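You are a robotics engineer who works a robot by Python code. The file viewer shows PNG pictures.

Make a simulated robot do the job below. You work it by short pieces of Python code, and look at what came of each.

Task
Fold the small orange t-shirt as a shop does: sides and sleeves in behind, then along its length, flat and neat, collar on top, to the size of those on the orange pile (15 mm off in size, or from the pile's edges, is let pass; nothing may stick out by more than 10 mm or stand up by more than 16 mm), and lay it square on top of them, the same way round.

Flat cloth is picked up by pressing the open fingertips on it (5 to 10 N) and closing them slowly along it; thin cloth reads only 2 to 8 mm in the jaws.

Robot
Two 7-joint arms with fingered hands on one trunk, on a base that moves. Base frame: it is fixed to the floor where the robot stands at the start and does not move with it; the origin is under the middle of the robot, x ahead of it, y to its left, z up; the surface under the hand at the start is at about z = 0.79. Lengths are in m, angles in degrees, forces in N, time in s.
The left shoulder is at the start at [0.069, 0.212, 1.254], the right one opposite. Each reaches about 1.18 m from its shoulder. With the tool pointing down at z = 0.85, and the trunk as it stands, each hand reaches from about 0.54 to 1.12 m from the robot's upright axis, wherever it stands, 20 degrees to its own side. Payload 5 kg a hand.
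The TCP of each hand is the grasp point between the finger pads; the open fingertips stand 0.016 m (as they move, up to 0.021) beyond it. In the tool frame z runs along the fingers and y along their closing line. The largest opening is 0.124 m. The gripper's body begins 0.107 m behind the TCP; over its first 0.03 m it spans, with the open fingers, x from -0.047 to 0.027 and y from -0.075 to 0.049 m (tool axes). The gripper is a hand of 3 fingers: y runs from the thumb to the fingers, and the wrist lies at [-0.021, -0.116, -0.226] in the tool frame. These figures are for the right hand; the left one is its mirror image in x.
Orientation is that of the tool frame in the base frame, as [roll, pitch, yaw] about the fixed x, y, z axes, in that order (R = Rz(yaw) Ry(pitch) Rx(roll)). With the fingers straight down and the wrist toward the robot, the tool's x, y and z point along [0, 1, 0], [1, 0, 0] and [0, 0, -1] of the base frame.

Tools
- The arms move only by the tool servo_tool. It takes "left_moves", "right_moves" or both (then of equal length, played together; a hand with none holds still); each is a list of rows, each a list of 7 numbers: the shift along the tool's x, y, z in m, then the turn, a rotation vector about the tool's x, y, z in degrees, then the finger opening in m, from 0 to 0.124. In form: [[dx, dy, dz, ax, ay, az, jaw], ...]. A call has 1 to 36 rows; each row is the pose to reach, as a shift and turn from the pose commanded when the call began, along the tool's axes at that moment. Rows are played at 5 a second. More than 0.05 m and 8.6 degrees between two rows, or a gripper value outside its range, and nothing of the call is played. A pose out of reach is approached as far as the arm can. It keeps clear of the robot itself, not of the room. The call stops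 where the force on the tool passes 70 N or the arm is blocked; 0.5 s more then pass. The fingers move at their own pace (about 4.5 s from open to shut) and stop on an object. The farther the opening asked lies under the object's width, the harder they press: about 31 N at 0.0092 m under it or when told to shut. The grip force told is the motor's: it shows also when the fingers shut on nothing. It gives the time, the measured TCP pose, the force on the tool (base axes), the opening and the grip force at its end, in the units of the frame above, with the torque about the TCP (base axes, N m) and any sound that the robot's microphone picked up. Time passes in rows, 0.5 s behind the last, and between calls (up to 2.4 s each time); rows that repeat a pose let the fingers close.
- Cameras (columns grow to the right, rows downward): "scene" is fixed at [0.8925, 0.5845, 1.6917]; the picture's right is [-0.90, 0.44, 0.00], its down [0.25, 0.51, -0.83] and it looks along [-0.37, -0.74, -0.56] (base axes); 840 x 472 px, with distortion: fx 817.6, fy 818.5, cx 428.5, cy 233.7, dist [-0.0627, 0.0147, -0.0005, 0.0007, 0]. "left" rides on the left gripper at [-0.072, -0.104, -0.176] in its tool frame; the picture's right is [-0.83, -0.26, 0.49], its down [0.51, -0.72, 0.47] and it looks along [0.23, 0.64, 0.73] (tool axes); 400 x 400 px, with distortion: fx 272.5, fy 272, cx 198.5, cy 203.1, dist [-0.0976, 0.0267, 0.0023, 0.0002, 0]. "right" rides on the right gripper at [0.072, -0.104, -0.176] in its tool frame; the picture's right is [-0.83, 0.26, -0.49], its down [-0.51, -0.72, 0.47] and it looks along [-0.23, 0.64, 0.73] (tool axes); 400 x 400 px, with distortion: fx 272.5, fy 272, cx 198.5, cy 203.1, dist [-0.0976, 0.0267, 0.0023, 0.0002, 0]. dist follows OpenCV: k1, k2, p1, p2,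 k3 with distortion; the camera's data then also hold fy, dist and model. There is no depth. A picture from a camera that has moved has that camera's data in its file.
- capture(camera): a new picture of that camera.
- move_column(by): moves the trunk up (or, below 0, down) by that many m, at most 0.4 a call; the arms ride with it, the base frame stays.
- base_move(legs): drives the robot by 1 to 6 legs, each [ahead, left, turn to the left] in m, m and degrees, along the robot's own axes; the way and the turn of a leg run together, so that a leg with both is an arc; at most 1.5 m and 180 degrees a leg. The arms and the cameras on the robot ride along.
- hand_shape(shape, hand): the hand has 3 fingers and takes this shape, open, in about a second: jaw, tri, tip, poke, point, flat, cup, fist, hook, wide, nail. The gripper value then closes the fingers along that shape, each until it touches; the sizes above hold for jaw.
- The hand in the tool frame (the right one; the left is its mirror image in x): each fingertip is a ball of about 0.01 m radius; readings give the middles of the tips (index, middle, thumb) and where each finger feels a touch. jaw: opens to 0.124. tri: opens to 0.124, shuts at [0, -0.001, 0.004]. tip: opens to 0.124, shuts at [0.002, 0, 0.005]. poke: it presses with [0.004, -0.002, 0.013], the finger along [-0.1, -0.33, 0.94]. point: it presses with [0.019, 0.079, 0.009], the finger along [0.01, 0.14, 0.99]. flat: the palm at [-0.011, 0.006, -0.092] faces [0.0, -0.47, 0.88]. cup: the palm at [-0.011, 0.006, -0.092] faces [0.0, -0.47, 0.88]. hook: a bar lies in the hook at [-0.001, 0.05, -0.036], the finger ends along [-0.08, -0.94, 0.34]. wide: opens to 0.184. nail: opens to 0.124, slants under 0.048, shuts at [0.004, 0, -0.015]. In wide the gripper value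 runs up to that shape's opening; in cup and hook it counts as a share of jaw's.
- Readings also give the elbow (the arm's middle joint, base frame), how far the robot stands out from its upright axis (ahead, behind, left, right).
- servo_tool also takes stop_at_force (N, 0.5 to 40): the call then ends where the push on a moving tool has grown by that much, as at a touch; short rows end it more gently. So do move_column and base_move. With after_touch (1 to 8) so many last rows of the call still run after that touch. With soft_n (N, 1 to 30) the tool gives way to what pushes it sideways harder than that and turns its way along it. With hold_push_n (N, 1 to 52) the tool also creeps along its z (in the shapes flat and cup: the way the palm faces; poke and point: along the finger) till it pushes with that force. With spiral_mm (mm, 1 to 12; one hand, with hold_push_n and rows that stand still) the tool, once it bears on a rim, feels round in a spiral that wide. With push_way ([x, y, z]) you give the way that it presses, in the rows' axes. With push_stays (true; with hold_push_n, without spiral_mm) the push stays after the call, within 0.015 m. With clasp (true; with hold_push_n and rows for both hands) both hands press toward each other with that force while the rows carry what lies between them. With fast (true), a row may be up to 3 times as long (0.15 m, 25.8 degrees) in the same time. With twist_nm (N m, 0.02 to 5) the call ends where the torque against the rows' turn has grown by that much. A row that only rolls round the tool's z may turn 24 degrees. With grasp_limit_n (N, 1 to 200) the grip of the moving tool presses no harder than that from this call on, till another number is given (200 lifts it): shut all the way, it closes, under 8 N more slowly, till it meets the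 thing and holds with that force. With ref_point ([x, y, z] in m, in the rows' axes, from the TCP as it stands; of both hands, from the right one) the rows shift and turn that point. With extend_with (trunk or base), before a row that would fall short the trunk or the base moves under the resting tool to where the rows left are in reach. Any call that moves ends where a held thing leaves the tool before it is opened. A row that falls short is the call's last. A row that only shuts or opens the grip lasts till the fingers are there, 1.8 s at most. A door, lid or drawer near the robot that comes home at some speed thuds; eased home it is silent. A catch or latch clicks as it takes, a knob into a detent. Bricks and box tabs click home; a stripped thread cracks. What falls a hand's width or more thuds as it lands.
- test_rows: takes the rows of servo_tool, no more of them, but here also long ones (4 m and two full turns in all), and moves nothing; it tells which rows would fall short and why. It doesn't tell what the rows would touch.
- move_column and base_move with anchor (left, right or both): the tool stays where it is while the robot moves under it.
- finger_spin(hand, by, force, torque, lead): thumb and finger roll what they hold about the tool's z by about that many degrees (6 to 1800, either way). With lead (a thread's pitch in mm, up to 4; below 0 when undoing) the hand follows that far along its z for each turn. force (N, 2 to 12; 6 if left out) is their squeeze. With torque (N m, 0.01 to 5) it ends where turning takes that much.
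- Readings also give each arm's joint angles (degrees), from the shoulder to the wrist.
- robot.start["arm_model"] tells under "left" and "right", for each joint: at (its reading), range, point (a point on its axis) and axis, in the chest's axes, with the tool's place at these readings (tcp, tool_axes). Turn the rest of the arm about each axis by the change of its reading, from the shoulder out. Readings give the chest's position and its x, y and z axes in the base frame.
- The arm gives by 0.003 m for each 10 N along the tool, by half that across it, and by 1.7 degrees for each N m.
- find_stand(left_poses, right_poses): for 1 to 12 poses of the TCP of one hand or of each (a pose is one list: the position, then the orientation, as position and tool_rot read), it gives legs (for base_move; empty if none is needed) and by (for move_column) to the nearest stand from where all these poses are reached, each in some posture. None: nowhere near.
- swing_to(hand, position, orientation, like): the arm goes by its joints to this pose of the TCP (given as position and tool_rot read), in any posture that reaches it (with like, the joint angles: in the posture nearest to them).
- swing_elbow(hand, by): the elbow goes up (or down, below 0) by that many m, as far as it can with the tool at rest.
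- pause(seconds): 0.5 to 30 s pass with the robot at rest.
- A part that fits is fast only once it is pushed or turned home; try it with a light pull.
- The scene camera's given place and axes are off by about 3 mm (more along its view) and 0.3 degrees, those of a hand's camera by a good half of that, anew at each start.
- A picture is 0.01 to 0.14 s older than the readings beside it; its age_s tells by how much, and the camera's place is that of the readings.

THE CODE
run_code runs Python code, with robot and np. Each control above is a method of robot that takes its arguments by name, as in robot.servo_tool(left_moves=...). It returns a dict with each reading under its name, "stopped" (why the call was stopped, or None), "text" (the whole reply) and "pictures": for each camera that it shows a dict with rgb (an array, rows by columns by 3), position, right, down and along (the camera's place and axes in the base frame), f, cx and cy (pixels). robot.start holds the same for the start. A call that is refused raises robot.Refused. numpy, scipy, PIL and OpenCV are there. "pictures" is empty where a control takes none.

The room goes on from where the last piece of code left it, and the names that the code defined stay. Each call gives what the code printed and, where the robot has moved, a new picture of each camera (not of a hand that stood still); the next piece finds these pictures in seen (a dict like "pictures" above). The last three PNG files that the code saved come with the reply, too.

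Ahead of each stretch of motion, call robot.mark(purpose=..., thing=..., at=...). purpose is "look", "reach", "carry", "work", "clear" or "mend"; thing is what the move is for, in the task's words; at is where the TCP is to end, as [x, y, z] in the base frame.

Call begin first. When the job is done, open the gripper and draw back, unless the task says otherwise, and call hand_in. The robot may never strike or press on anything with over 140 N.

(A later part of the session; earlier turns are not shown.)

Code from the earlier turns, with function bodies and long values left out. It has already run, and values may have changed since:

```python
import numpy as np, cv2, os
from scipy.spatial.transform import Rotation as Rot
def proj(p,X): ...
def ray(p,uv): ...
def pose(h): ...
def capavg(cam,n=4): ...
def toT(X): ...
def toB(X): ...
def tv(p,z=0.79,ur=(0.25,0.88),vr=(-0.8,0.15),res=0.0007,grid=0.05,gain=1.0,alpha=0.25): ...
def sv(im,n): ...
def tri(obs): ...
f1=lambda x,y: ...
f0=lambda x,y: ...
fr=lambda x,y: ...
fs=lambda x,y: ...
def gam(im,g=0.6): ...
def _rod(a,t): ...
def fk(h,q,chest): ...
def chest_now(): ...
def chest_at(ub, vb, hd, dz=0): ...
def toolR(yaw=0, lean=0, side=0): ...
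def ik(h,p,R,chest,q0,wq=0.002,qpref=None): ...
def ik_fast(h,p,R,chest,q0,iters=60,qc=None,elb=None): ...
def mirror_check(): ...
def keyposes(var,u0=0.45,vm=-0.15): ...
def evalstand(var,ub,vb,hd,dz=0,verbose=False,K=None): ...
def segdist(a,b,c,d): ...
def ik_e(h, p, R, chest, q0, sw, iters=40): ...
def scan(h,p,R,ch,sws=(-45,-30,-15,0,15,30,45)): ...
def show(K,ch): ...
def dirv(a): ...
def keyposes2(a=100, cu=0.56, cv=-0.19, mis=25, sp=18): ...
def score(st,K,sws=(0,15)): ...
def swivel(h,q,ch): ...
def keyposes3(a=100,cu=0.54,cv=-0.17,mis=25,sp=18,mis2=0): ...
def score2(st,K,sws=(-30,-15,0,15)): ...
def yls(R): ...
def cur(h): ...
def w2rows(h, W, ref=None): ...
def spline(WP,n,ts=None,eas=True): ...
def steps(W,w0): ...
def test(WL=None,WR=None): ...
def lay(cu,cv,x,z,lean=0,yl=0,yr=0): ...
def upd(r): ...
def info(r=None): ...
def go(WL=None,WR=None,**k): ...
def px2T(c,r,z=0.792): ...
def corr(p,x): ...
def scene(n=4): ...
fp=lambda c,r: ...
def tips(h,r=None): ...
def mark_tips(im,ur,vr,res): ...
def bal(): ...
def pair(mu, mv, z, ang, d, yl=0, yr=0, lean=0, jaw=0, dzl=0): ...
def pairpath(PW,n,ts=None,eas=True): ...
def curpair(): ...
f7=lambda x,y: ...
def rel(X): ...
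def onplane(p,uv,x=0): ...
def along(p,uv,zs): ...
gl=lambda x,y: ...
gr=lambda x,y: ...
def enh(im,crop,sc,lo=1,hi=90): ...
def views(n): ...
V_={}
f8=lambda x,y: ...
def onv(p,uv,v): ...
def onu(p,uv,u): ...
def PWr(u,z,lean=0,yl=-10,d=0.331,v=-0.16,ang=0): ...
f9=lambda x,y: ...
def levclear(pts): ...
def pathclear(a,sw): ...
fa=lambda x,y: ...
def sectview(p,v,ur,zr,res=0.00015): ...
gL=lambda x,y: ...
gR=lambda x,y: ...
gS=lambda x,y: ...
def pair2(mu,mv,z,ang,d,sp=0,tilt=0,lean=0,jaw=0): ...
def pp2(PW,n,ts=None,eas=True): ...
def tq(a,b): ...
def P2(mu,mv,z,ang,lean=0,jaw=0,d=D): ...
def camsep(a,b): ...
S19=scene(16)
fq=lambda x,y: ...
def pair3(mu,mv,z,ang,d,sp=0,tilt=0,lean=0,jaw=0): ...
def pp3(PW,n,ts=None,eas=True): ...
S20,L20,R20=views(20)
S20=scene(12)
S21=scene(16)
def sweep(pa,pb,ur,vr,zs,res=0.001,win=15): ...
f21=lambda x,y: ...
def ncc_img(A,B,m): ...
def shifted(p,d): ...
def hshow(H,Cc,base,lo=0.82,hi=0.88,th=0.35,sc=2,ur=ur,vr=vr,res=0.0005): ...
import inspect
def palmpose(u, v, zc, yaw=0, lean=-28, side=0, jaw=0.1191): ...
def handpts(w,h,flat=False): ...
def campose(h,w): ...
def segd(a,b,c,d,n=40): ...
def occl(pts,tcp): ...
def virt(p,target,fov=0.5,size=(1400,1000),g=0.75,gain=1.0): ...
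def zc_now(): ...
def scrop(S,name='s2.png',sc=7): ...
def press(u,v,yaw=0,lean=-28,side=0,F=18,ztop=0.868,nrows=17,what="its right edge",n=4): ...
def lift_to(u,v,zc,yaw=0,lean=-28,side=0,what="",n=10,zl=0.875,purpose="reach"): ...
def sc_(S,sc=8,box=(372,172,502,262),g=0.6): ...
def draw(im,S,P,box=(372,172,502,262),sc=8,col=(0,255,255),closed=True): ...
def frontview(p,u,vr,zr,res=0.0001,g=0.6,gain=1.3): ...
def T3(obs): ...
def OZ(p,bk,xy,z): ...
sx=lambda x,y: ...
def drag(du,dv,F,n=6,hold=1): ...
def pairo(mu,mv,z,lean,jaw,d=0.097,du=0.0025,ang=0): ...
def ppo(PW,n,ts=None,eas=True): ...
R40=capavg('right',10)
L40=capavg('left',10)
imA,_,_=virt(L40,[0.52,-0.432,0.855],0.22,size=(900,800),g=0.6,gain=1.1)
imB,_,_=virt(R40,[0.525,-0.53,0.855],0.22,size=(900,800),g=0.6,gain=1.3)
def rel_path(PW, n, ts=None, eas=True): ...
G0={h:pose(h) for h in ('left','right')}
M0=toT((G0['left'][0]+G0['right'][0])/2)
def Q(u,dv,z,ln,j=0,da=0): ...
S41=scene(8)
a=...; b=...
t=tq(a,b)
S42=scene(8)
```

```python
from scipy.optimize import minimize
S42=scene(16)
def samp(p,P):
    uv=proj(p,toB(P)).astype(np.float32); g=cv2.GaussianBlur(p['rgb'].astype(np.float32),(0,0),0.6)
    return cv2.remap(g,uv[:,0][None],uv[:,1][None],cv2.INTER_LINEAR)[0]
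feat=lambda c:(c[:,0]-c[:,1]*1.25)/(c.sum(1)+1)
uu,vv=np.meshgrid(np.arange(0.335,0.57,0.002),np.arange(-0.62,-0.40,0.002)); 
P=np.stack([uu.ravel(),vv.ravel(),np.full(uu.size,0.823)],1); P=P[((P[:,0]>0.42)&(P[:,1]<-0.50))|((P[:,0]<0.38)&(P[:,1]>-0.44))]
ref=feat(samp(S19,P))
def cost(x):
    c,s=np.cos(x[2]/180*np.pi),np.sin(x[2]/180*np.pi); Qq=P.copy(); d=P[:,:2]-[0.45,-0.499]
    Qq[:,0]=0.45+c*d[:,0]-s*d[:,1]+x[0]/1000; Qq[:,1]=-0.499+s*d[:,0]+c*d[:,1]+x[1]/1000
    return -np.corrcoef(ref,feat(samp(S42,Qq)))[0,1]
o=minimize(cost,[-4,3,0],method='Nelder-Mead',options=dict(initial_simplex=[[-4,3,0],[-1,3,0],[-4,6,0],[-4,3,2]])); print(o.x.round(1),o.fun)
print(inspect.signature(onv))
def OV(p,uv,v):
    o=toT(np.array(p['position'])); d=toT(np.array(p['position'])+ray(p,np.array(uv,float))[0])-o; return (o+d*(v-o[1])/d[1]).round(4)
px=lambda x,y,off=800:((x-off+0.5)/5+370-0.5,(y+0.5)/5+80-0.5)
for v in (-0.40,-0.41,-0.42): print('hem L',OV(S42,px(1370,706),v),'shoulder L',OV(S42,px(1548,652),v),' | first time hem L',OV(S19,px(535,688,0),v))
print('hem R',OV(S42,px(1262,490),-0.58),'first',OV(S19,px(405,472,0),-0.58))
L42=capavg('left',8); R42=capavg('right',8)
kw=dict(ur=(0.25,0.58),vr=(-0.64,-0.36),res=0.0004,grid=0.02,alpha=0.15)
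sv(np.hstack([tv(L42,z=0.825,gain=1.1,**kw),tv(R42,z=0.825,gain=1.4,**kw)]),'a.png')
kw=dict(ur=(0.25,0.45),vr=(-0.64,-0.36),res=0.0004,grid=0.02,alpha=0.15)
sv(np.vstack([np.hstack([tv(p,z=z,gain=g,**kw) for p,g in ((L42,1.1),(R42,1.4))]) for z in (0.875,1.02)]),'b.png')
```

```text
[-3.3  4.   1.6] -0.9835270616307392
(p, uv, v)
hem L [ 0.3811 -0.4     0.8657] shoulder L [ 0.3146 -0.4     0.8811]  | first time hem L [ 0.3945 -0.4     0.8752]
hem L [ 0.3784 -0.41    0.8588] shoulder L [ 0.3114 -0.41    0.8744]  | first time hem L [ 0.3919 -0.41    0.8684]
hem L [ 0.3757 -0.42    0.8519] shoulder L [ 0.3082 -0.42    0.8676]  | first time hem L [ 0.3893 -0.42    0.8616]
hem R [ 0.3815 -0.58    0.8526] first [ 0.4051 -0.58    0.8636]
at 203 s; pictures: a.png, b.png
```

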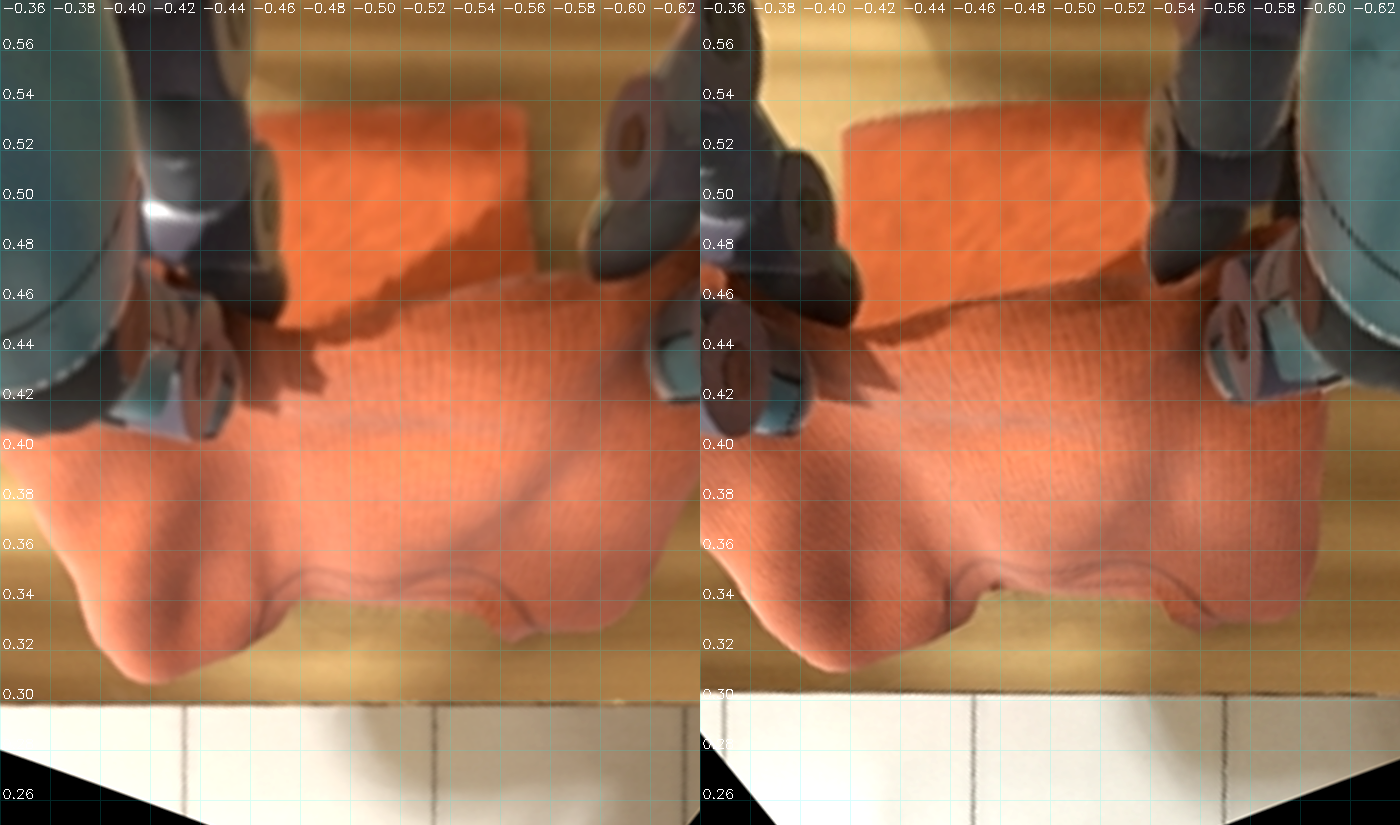

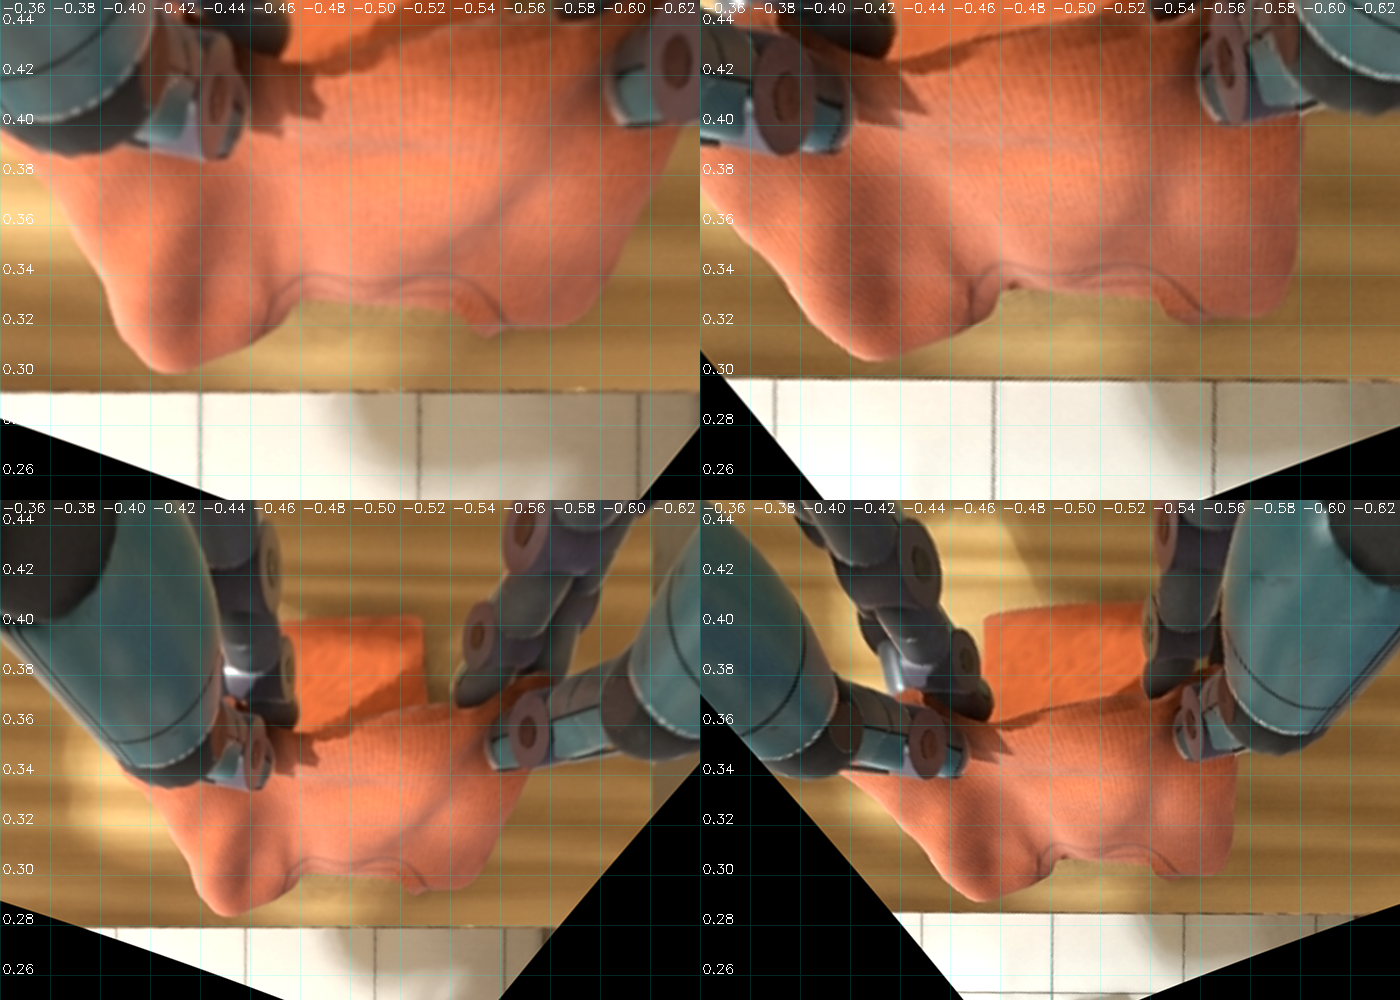

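```python
def fromcur(a,b,k=6):
    # blend from the present poses onto the planned path
    for W,h in ((a,'left'),(b,'right')):
        pass
    return a,b
a,b=rel_path([Q(0.357,-0.029,1.038,3),Q(0.346,-0.027,1.024,8),Q(0.349,-0.026,1.010,12.5),Q(0.375,-0.026,1.000,17),Q(0.407,-0.026,0.982,21)],17,[0,0.022,0.042,0.075,0.115])
t=tq(a,b); print(t,camsep(a,b),steps(a,cur('left')))
if 'every row' in t[0]:
    robot.mark(purpose="carry", thing="orange t-shirt: lay it square on the pile", at=toB([0.525,-0.554,0.86]).tolist())
    go(a,b)
S43,L43,R43=views(43); S43=scene(10)
sv(np.hstack([gam(cv2.resize(S['rgb'][100:280,370:530],None,fx=5,fy=5,interpolation=cv2.INTER_LANCZOS4),0.7) for S in (S20,S43)]),'a.png')
```

```text
['every row is in reach'] 0.05048337913028555 (np.float64(0.0083), np.float64(1.8))
clock: 209.5
left_force: [0.3, -1.1, -0.4]
left_ft_torque: [0.11, 0.07, -0.03]
left_opening: 0.0
left_gripper_force: 14.3
left_fingertips: [[-0.0079, 0.0048, 0.0053], [0.015, 0.0114, 0.0033], [0.0002, -0.0132, 0.0039]]
left_joint angles: [85.8, -11.0, -88.3, 90.3, 55.4, -81.9, 91.8]
right_force: [0.6, 0.2, -0.4]
right_ft_torque: [0.05, 0.07, 0.01]
right_opening: 0.0005
right_gripper_force: 13.9
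right_fingertips: [[0.0103, 0.0087, 0.0068], [-0.0157, 0.0165, 0.0027], [-0.0022, -0.0106, 0.0044]]
right_joint angles: [-32.6, 68.6, 43.6, 117.4, 80.7, -71.2, 25.7]
stops so far: 1
left pose [0.4053, -0.456, 0.9806, -4.0629, 20.6931, -14.3432, 0.0] elbow [0.331 0.062 1.192] swivel -17
right pose [0.4105, -0.5539, 0.9828, 4.4536, 20.725, 15.098, 0.0005] elbow [-0.035 -0.781  1.222] swivel -9
at 212 s; pictures: scene, right, left, h.png, a.png
```

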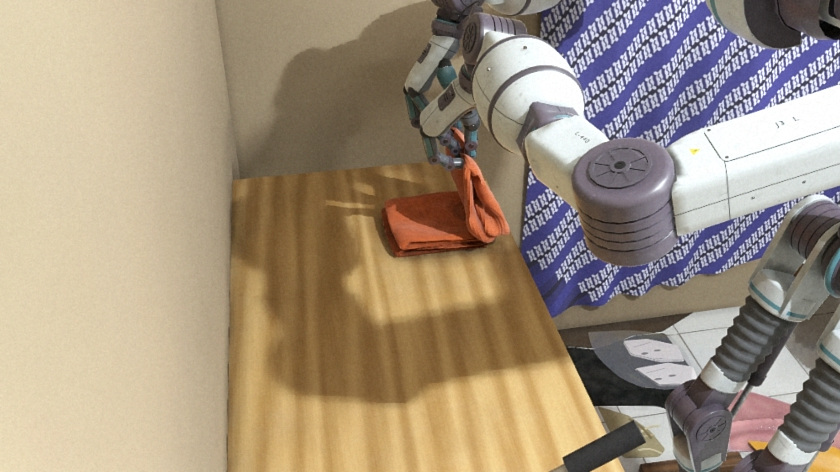

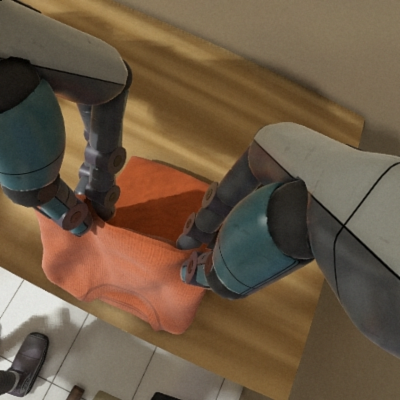

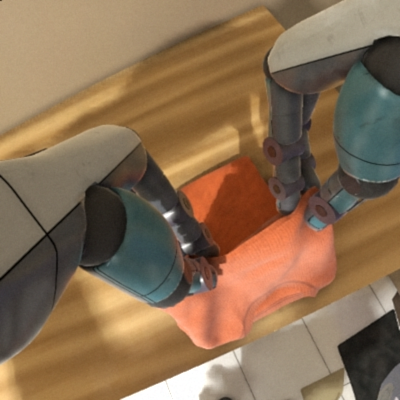

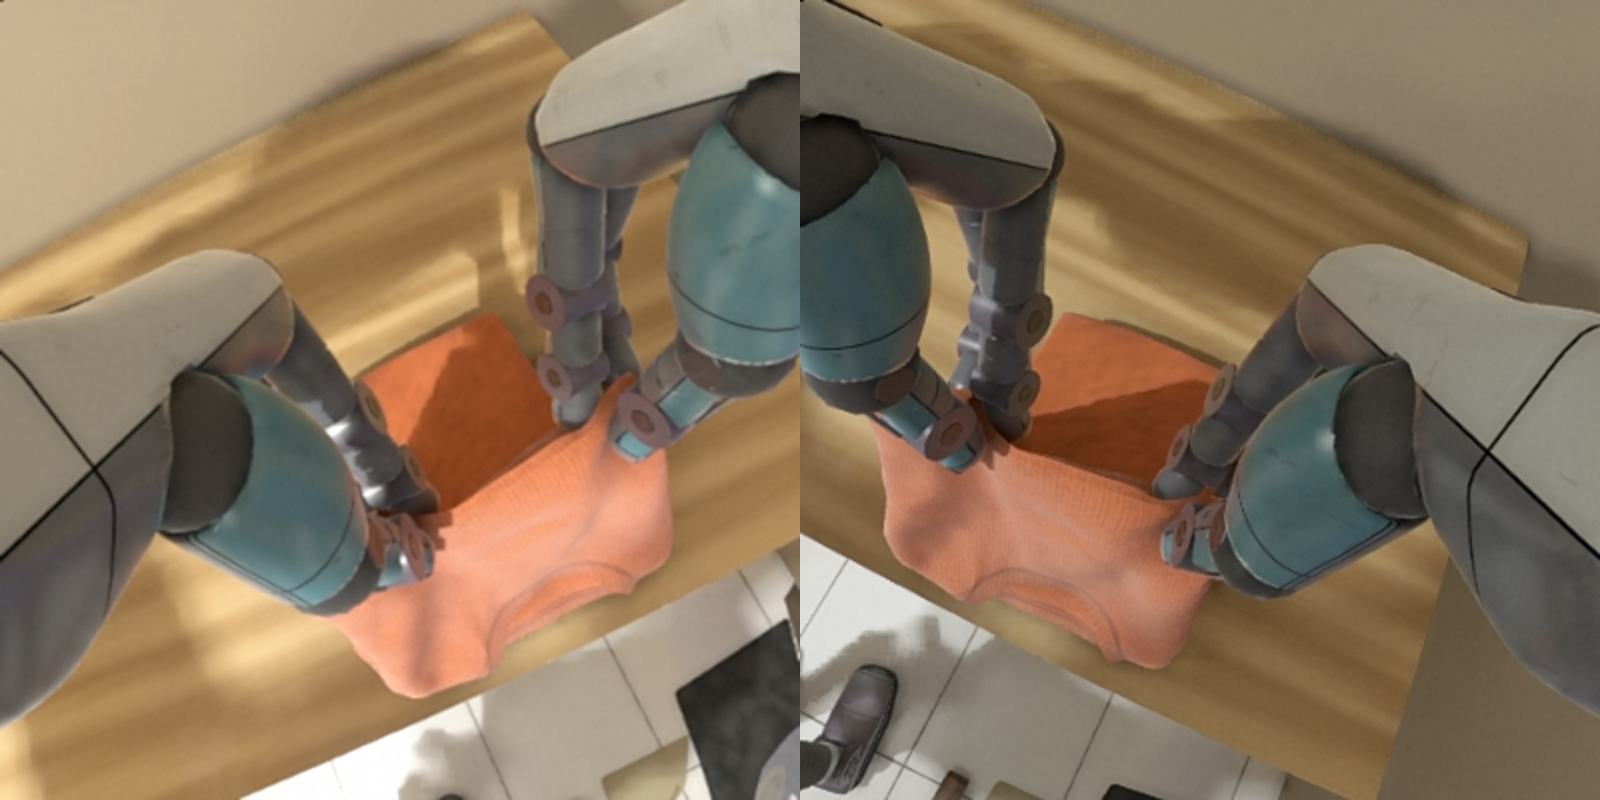

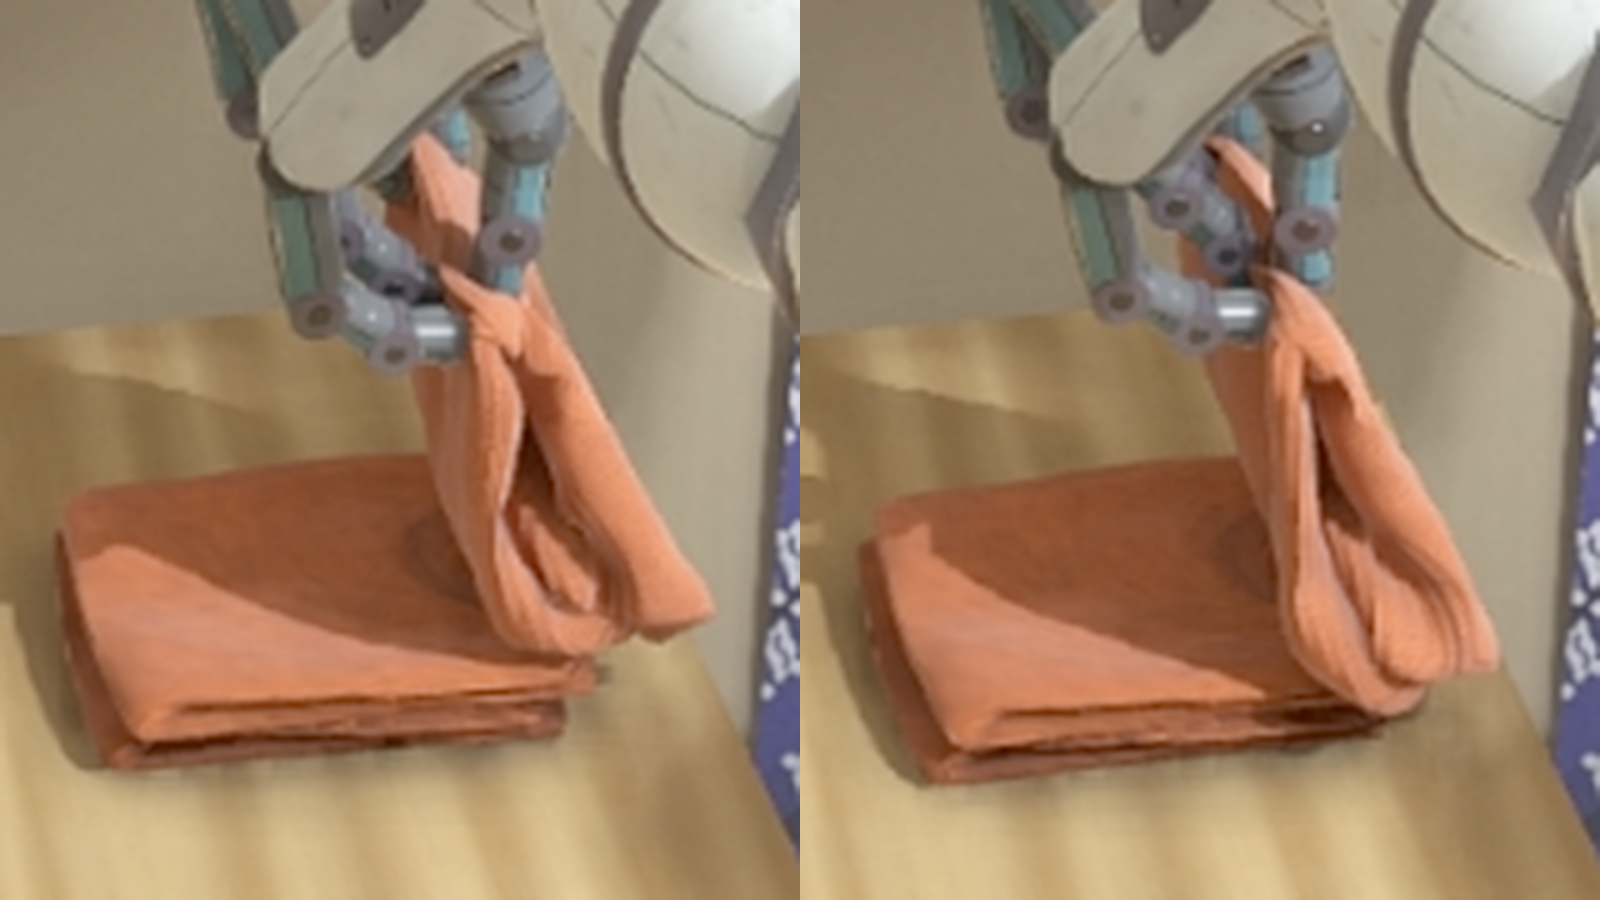

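```python
px=lambda x,y,off=800:((x-off+0.5)/5+370-0.5,(y+0.5)/5+100-0.5)
for v in (-0.39,-0.40,-0.41,-0.42): print('hem L bottom',OV(S43,px(1385,714),v),'hem L end',OV(S43,px(1425,690),v),'shoulder L',OV(S43,px(1497,668),v),' | first',OV(S20,px(555,653,0),v),OV(S20,px(712,615,0),v))
L43=capavg('left',8); R43=capavg('right',8); S43=scene(24)
sv(sc_(S43,12,(430,170,525,262),0.65),'a.png')
kw=dict(ur=(0.27,0.58),vr=(-0.64,-0.36),res=0.0004,grid=0.02,alpha=0.15)
sv(np.hstack([tv(L43,z=0.84,gain=1.1,**kw),tv(R43,z=0.84,gain=1.4,**kw)]),'b.png')
sv(np.hstack([tv(L20,z=0.84,gain=1.1,**kw),tv(R20,z=0.84,gain=1.4,**kw)]),'c.png')
```

```text
hem L bottom [ 0.3763 -0.39    0.8237] hem L end [ 0.3615 -0.39    0.8326] shoulder L [ 0.3344 -0.39    0.8389]  | first [ 0.3887 -0.39    0.8525] [ 0.3299 -0.39    0.8619]
hem L bottom [ 0.3736 -0.4     0.8165] hem L end [ 0.3586 -0.4     0.8254] shoulder L [ 0.3313 -0.4     0.8318]  | first [ 0.386  -0.4     0.8455] [ 0.3268 -0.4     0.8549]
hem L bottom [ 0.3708 -0.41    0.8092] hem L end [ 0.3557 -0.41    0.8182] shoulder L [ 0.3282 -0.41    0.8246]  | first [ 0.3834 -0.41    0.8385] [ 0.3237 -0.41    0.848 ]
hem L bottom [ 0.3681 -0.42    0.8019] hem L end [ 0.3529 -0.42    0.811 ] shoulder L [ 0.3251 -0.42    0.8175]  | first [ 0.3807 -0.42    0.8315] [ 0.3205 -0.42    0.841 ]
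at 212 s; pictures: a.png, b.png, c.png
```

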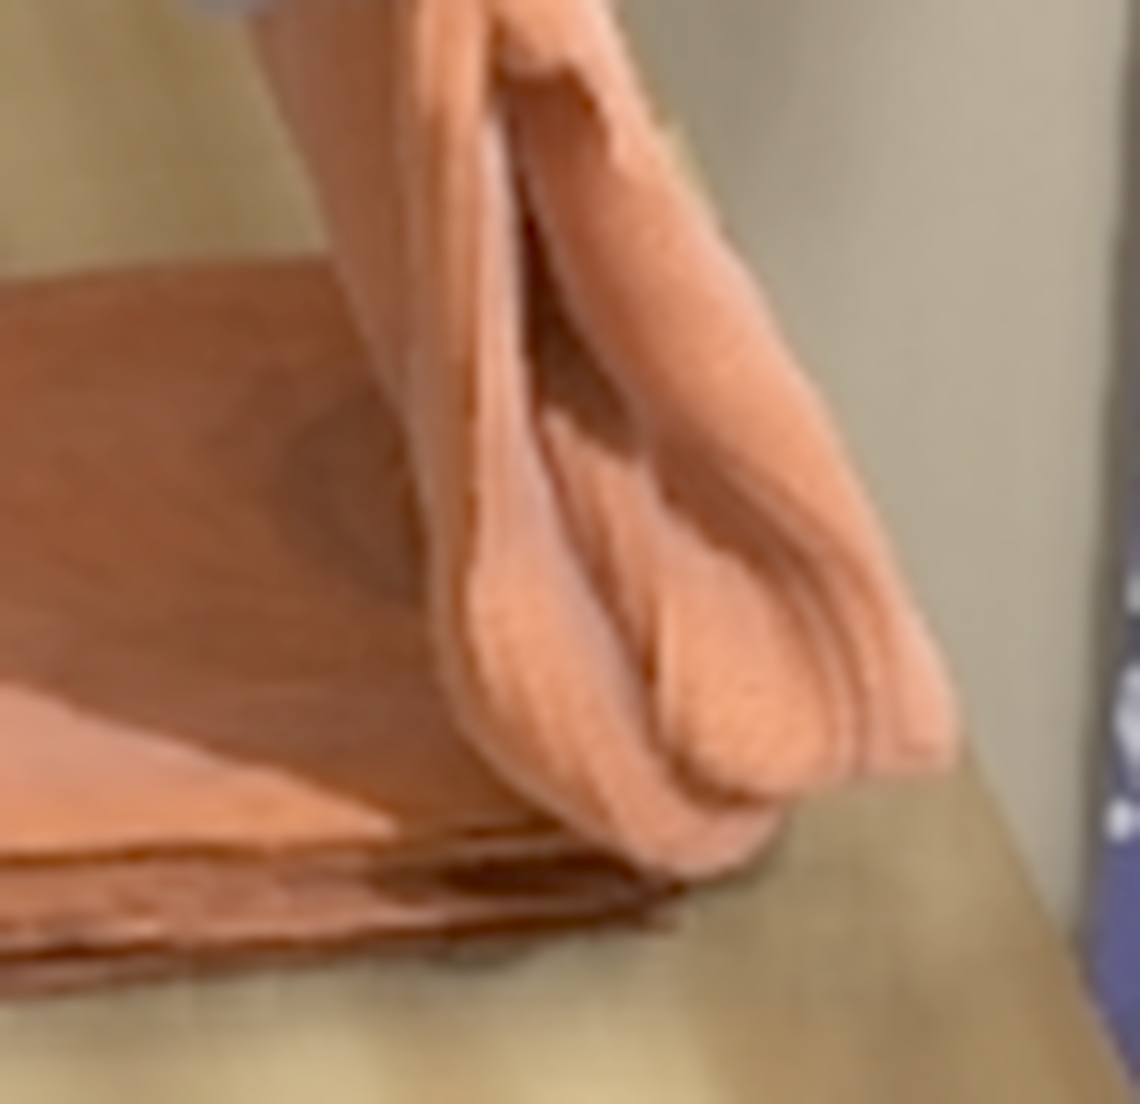

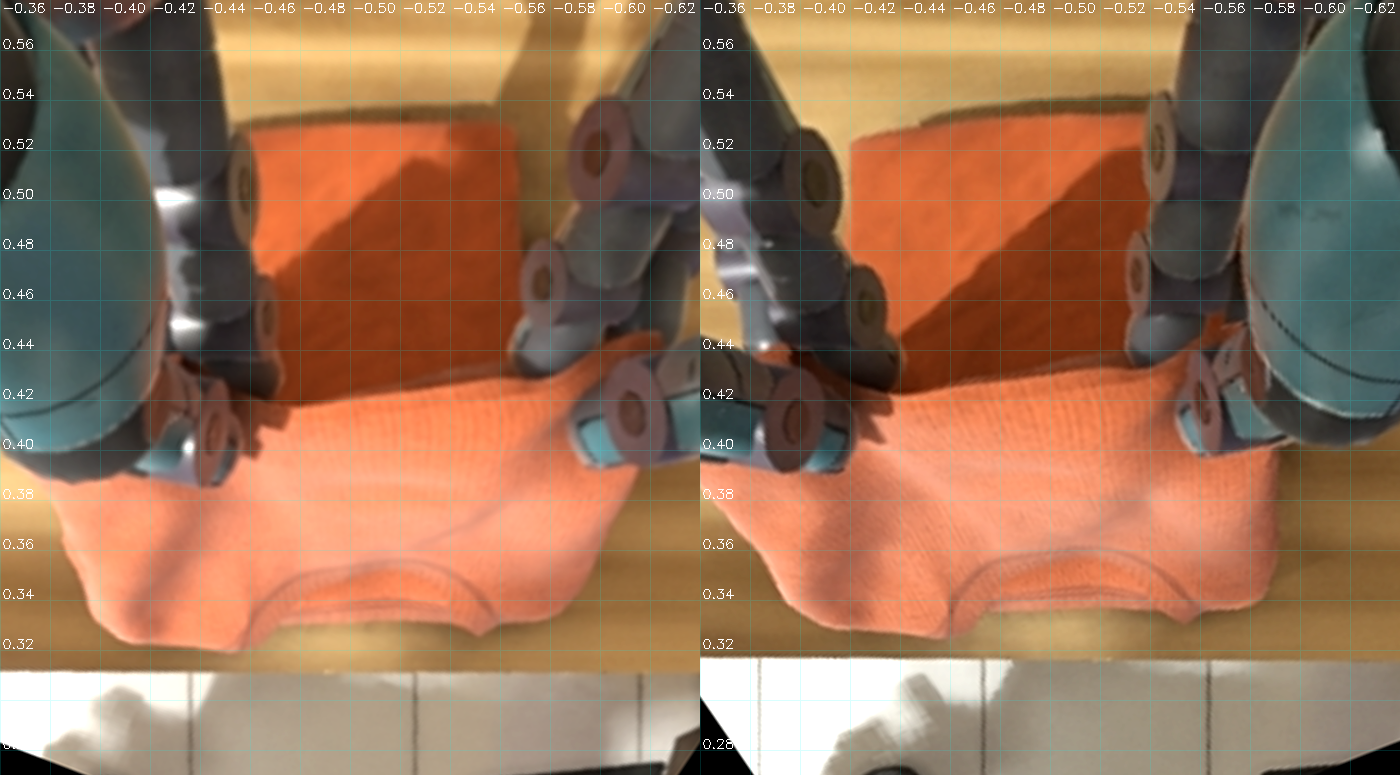

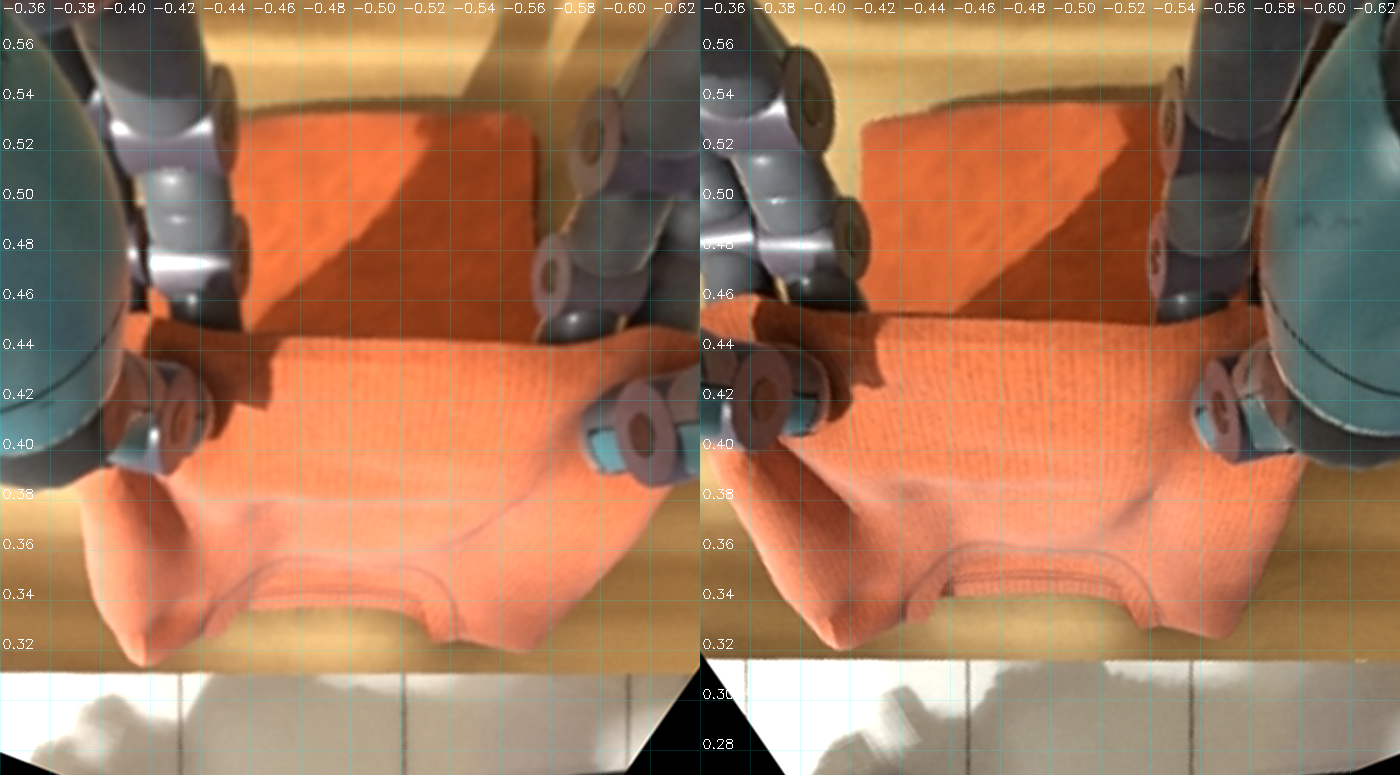

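```python
a,b=rel_path([Q(0.407,-0.026,0.982,21),Q(0.412,-0.034,0.982,21.5),Q(0.449,-0.034,0.954,25),Q(0.489,-0.032,0.911,28),Q(0.513,-0.030,0.876,29)],22,[0,0.025,0.072,0.13,0.172])
t=tq(a,b); print(t,camsep(a,b),steps(a,cur('left')))
if 'every row' in t[0]:
    robot.mark(purpose="carry", thing="orange t-shirt: lay it square on the pile", at=toB([0.527,-0.558,0.86]).tolist())
    go(a,b)
S44,L44,R44=views(44); S44=scene(12); L44=capavg('left',8); R44=capavg('right',8)
sv(np.hstack([gam(cv2.resize(S['rgb'][150:280,360:520],None,fx=5,fy=5,interpolation=cv2.INTER_LANCZOS4),0.7) for S in (S21,S44)]),'a.png')
kw=dict(ur=(0.30,0.58),vr=(-0.64,-0.36),res=0.0004,grid=0.02,alpha=0.15)
sv(np.hstack([tv(L44,z=0.845,gain=1.0,**kw),tv(R44,z=0.845,gain=1.3,**kw)]),'b.png')
```

```text
['every row is in reach'] 0.05048498226257274 (np.float64(0.0114), np.float64(0.8))
clock: 216.6
left_force: [0.1, -1.9, -0.4]
left_ft_torque: [0.16, 0.08, -0.03]
left_opening: 0.0
left_gripper_force: 13.9
left_fingertips: [[-0.0079, 0.0048, 0.0053], [0.015, 0.0114, 0.0033], [0.0002, -0.0132, 0.0039]]
left_joint angles: [80.2, -17.1, -87.9, 60.6, 62.8, -71.4, 70.8]
right_force: [0.5, 0.7, 0.0]
right_ft_torque: [0.03, 0.05, -0.02]
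right_opening: 0.0005
right_gripper_force: 14.0
right_fingertips: [[0.0103, 0.0087, 0.0068], [-0.0157, 0.0165, 0.0027], [-0.0022, -0.0106, 0.0044]]
right_joint angles: [-44.9, 103.1, 24.3, 93.6, 108.8, -42.0, 17.6]
stops so far: 1
left pose [0.51, -0.4609, 0.8749, -4.2761, 29.0901, -15.4944, 0.0] elbow [0.31  0.009 1.158] swivel -20
right pose [0.5146, -0.559, 0.8771, 4.715, 28.8974, 15.4648, 0.0005] elbow [ 0.178 -0.745  1.377] swivel 32
at 217 s; pictures: scene, right, left, h.png, a.png, b.png
```

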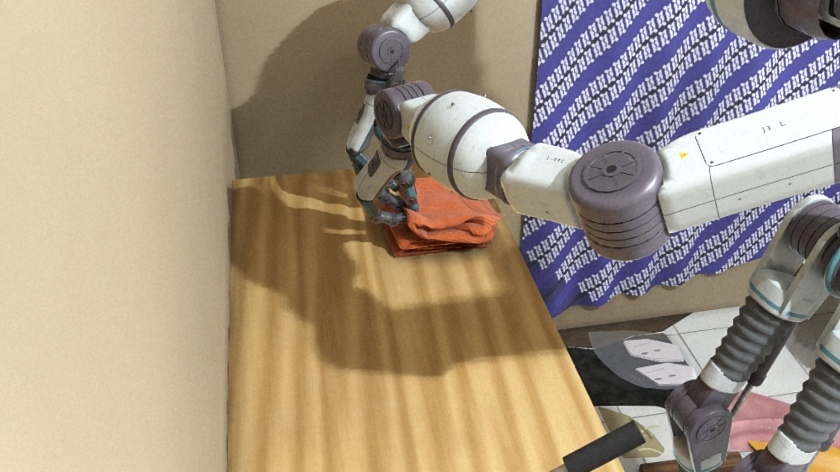

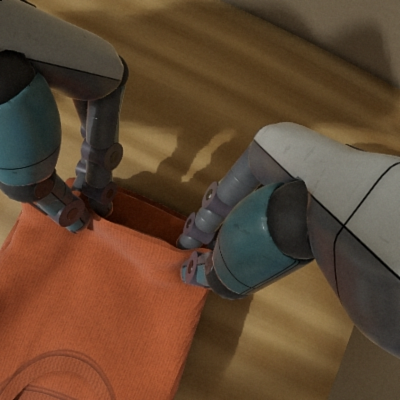

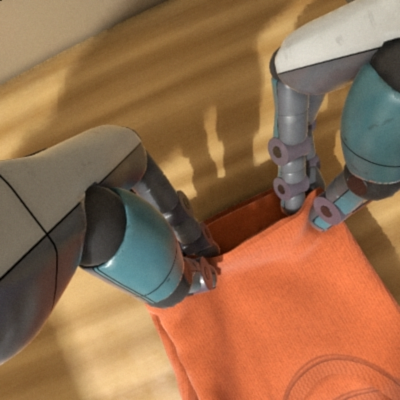

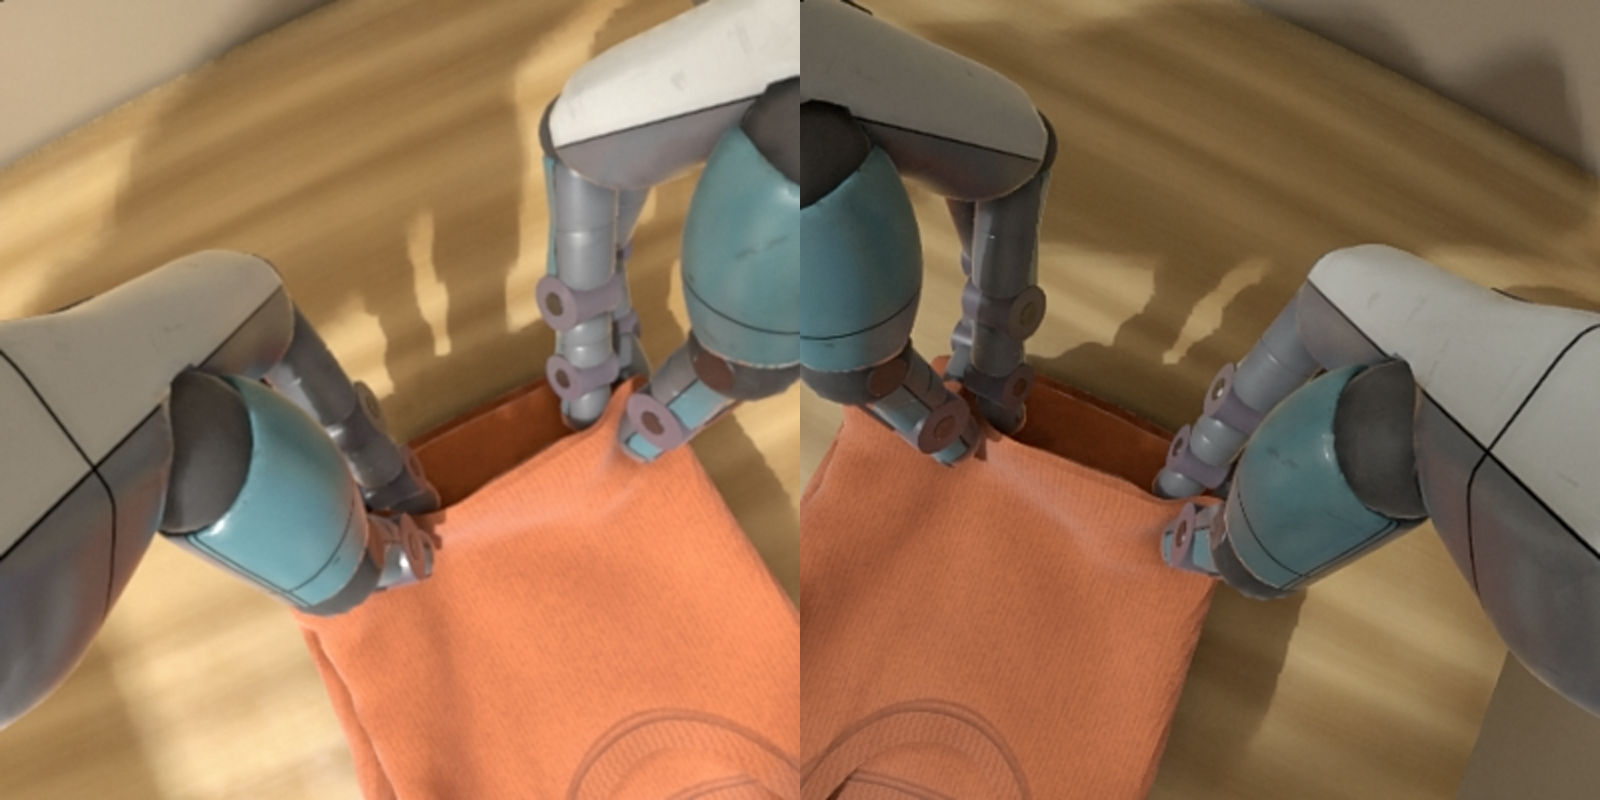

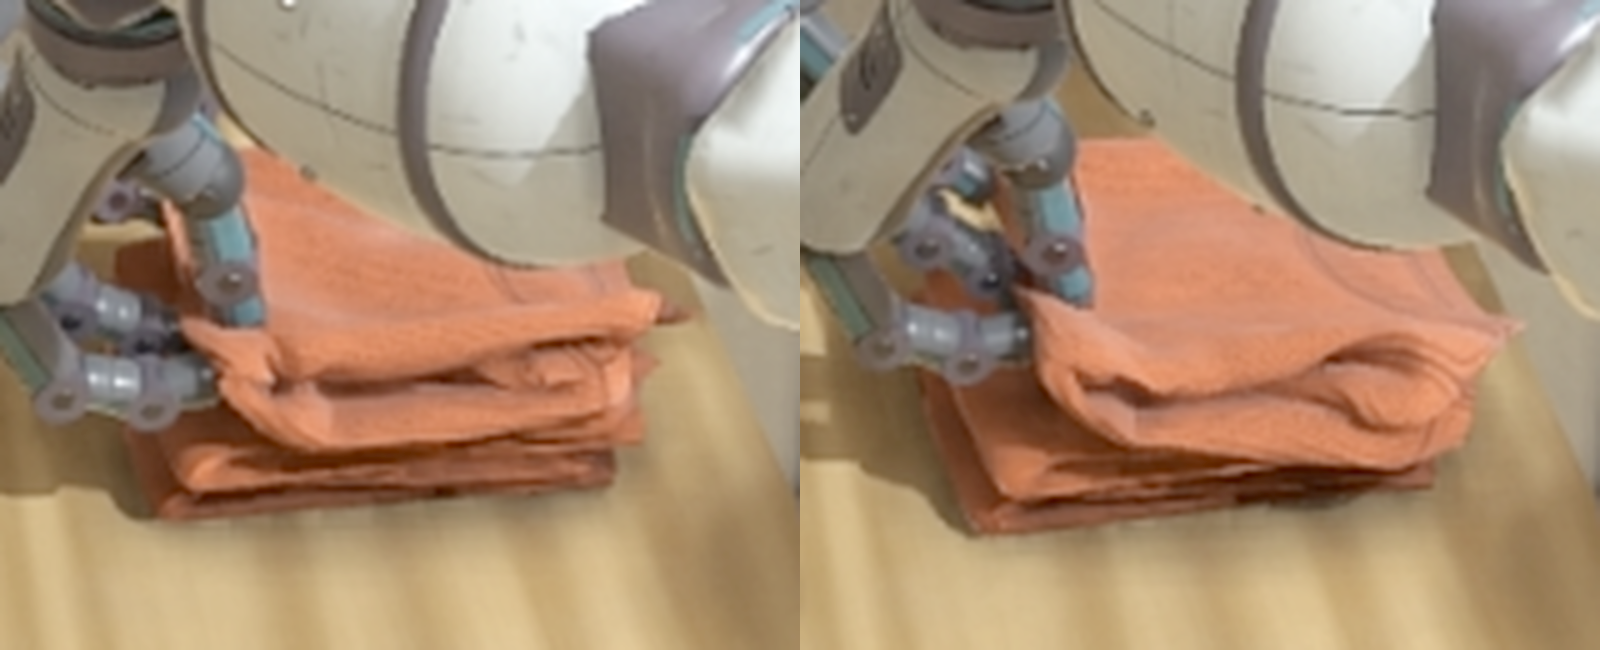

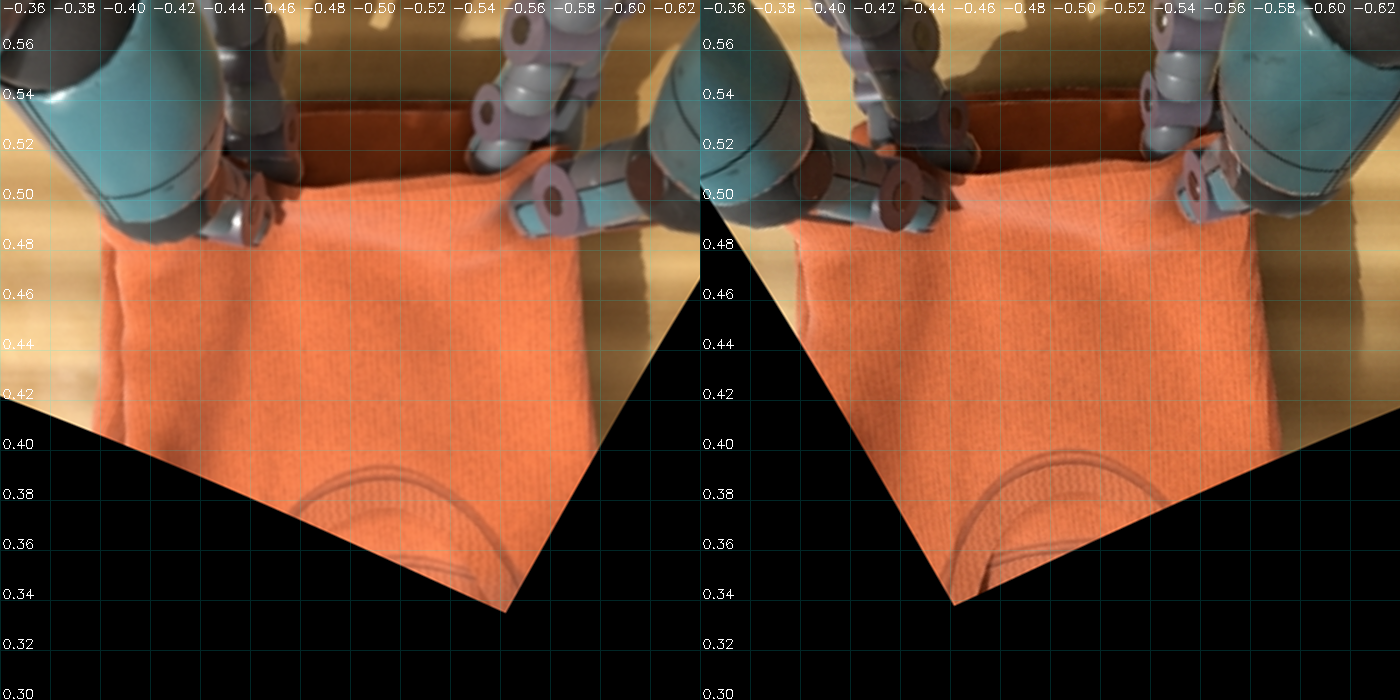

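```python
PW=[Q(0.513,-0.030,0.876,29),Q(0.484,-0.030,0.926,27),Q(0.445,-0.031,0.974,22),Q(0.405,-0.034,1.016,14),Q(0.372,-0.040,1.036,7),Q(0.351,-0.0415,1.028,7.5),Q(0.353,-0.0415,1.011,12.5),Q(0.378,-0.041,1.000,17),Q(0.409,-0.040,0.982,21)]
a,b=rel_path(PW,36,[0,0.058,0.12,0.18,0.225,0.265,0.30,0.34,0.385])
t=tq(a,b); print(t,camsep(a,b),steps(a,cur('left')))
if 'every row' in t[0]:
    robot.mark(purpose="mend", thing="orange t-shirt: set its hem down square on the pile", at=toB(b[-1][:3]).tolist())
    go(a,b)
S45,L45,R45=views(45); S45=scene(16); L45=capavg('left',8); R45=capavg('right',8)
sv(np.hstack([gam(cv2.resize(S['rgb'][100:280,370:530],None,fx=5,fy=5,interpolation=cv2.INTER_LANCZOS4),0.7) for S in (S43,S45)]),'a.png')
kw=dict(ur=(0.27,0.58),vr=(-0.64,-0.36),res=0.0004,grid=0.02,alpha=0.15)
sv(np.hstack([tv(L45,z=0.84,gain=1.1,**kw),tv(R45,z=0.84,gain=1.4,**kw)]),'b.png')
```

```text
['every row is in reach'] 0.05048365405459044 (np.float64(0.013), np.float64(2.7))
clock: 224.2
left_force: [0.2, -1.4, -0.4]
left_ft_torque: [0.14, 0.05, 0.0]
left_opening: 0.0
left_gripper_force: 14.1
left_fingertips: [[-0.0079, 0.0048, 0.0053], [0.015, 0.0114, 0.0033], [0.0002, -0.0132, 0.0039]]
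left_joint angles: [85.7, -12.7, -88.4, 88.0, 55.9, -81.5, 91.3]
right_force: [0.4, 0.5, -0.1]
right_ft_torque: [0.01, 0.05, -0.01]
right_opening: 0.0005
right_gripper_force: 14.2
right_fingertips: [[0.0103, 0.0087, 0.0068], [-0.0157, 0.0165, 0.0027], [-0.002, -0.0097, 0.0039]]
right_joint angles: [-28.8, 67.2, 42.0, 115.7, 80.3, -74.5, 23.6]
stops so far: 1
left pose [0.407, -0.47, 0.9808, -4.0459, 21.0621, -14.5945, 0.0] elbow [0.33  0.049 1.194] swivel -17
right pose [0.4119, -0.5687, 0.9836, 4.2932, 21.4396, 14.7407, 0.0005] elbow [-0.036 -0.777  1.207] swivel -11
at 226 s; pictures: scene, right, left, h.png, a.png, b.png
```

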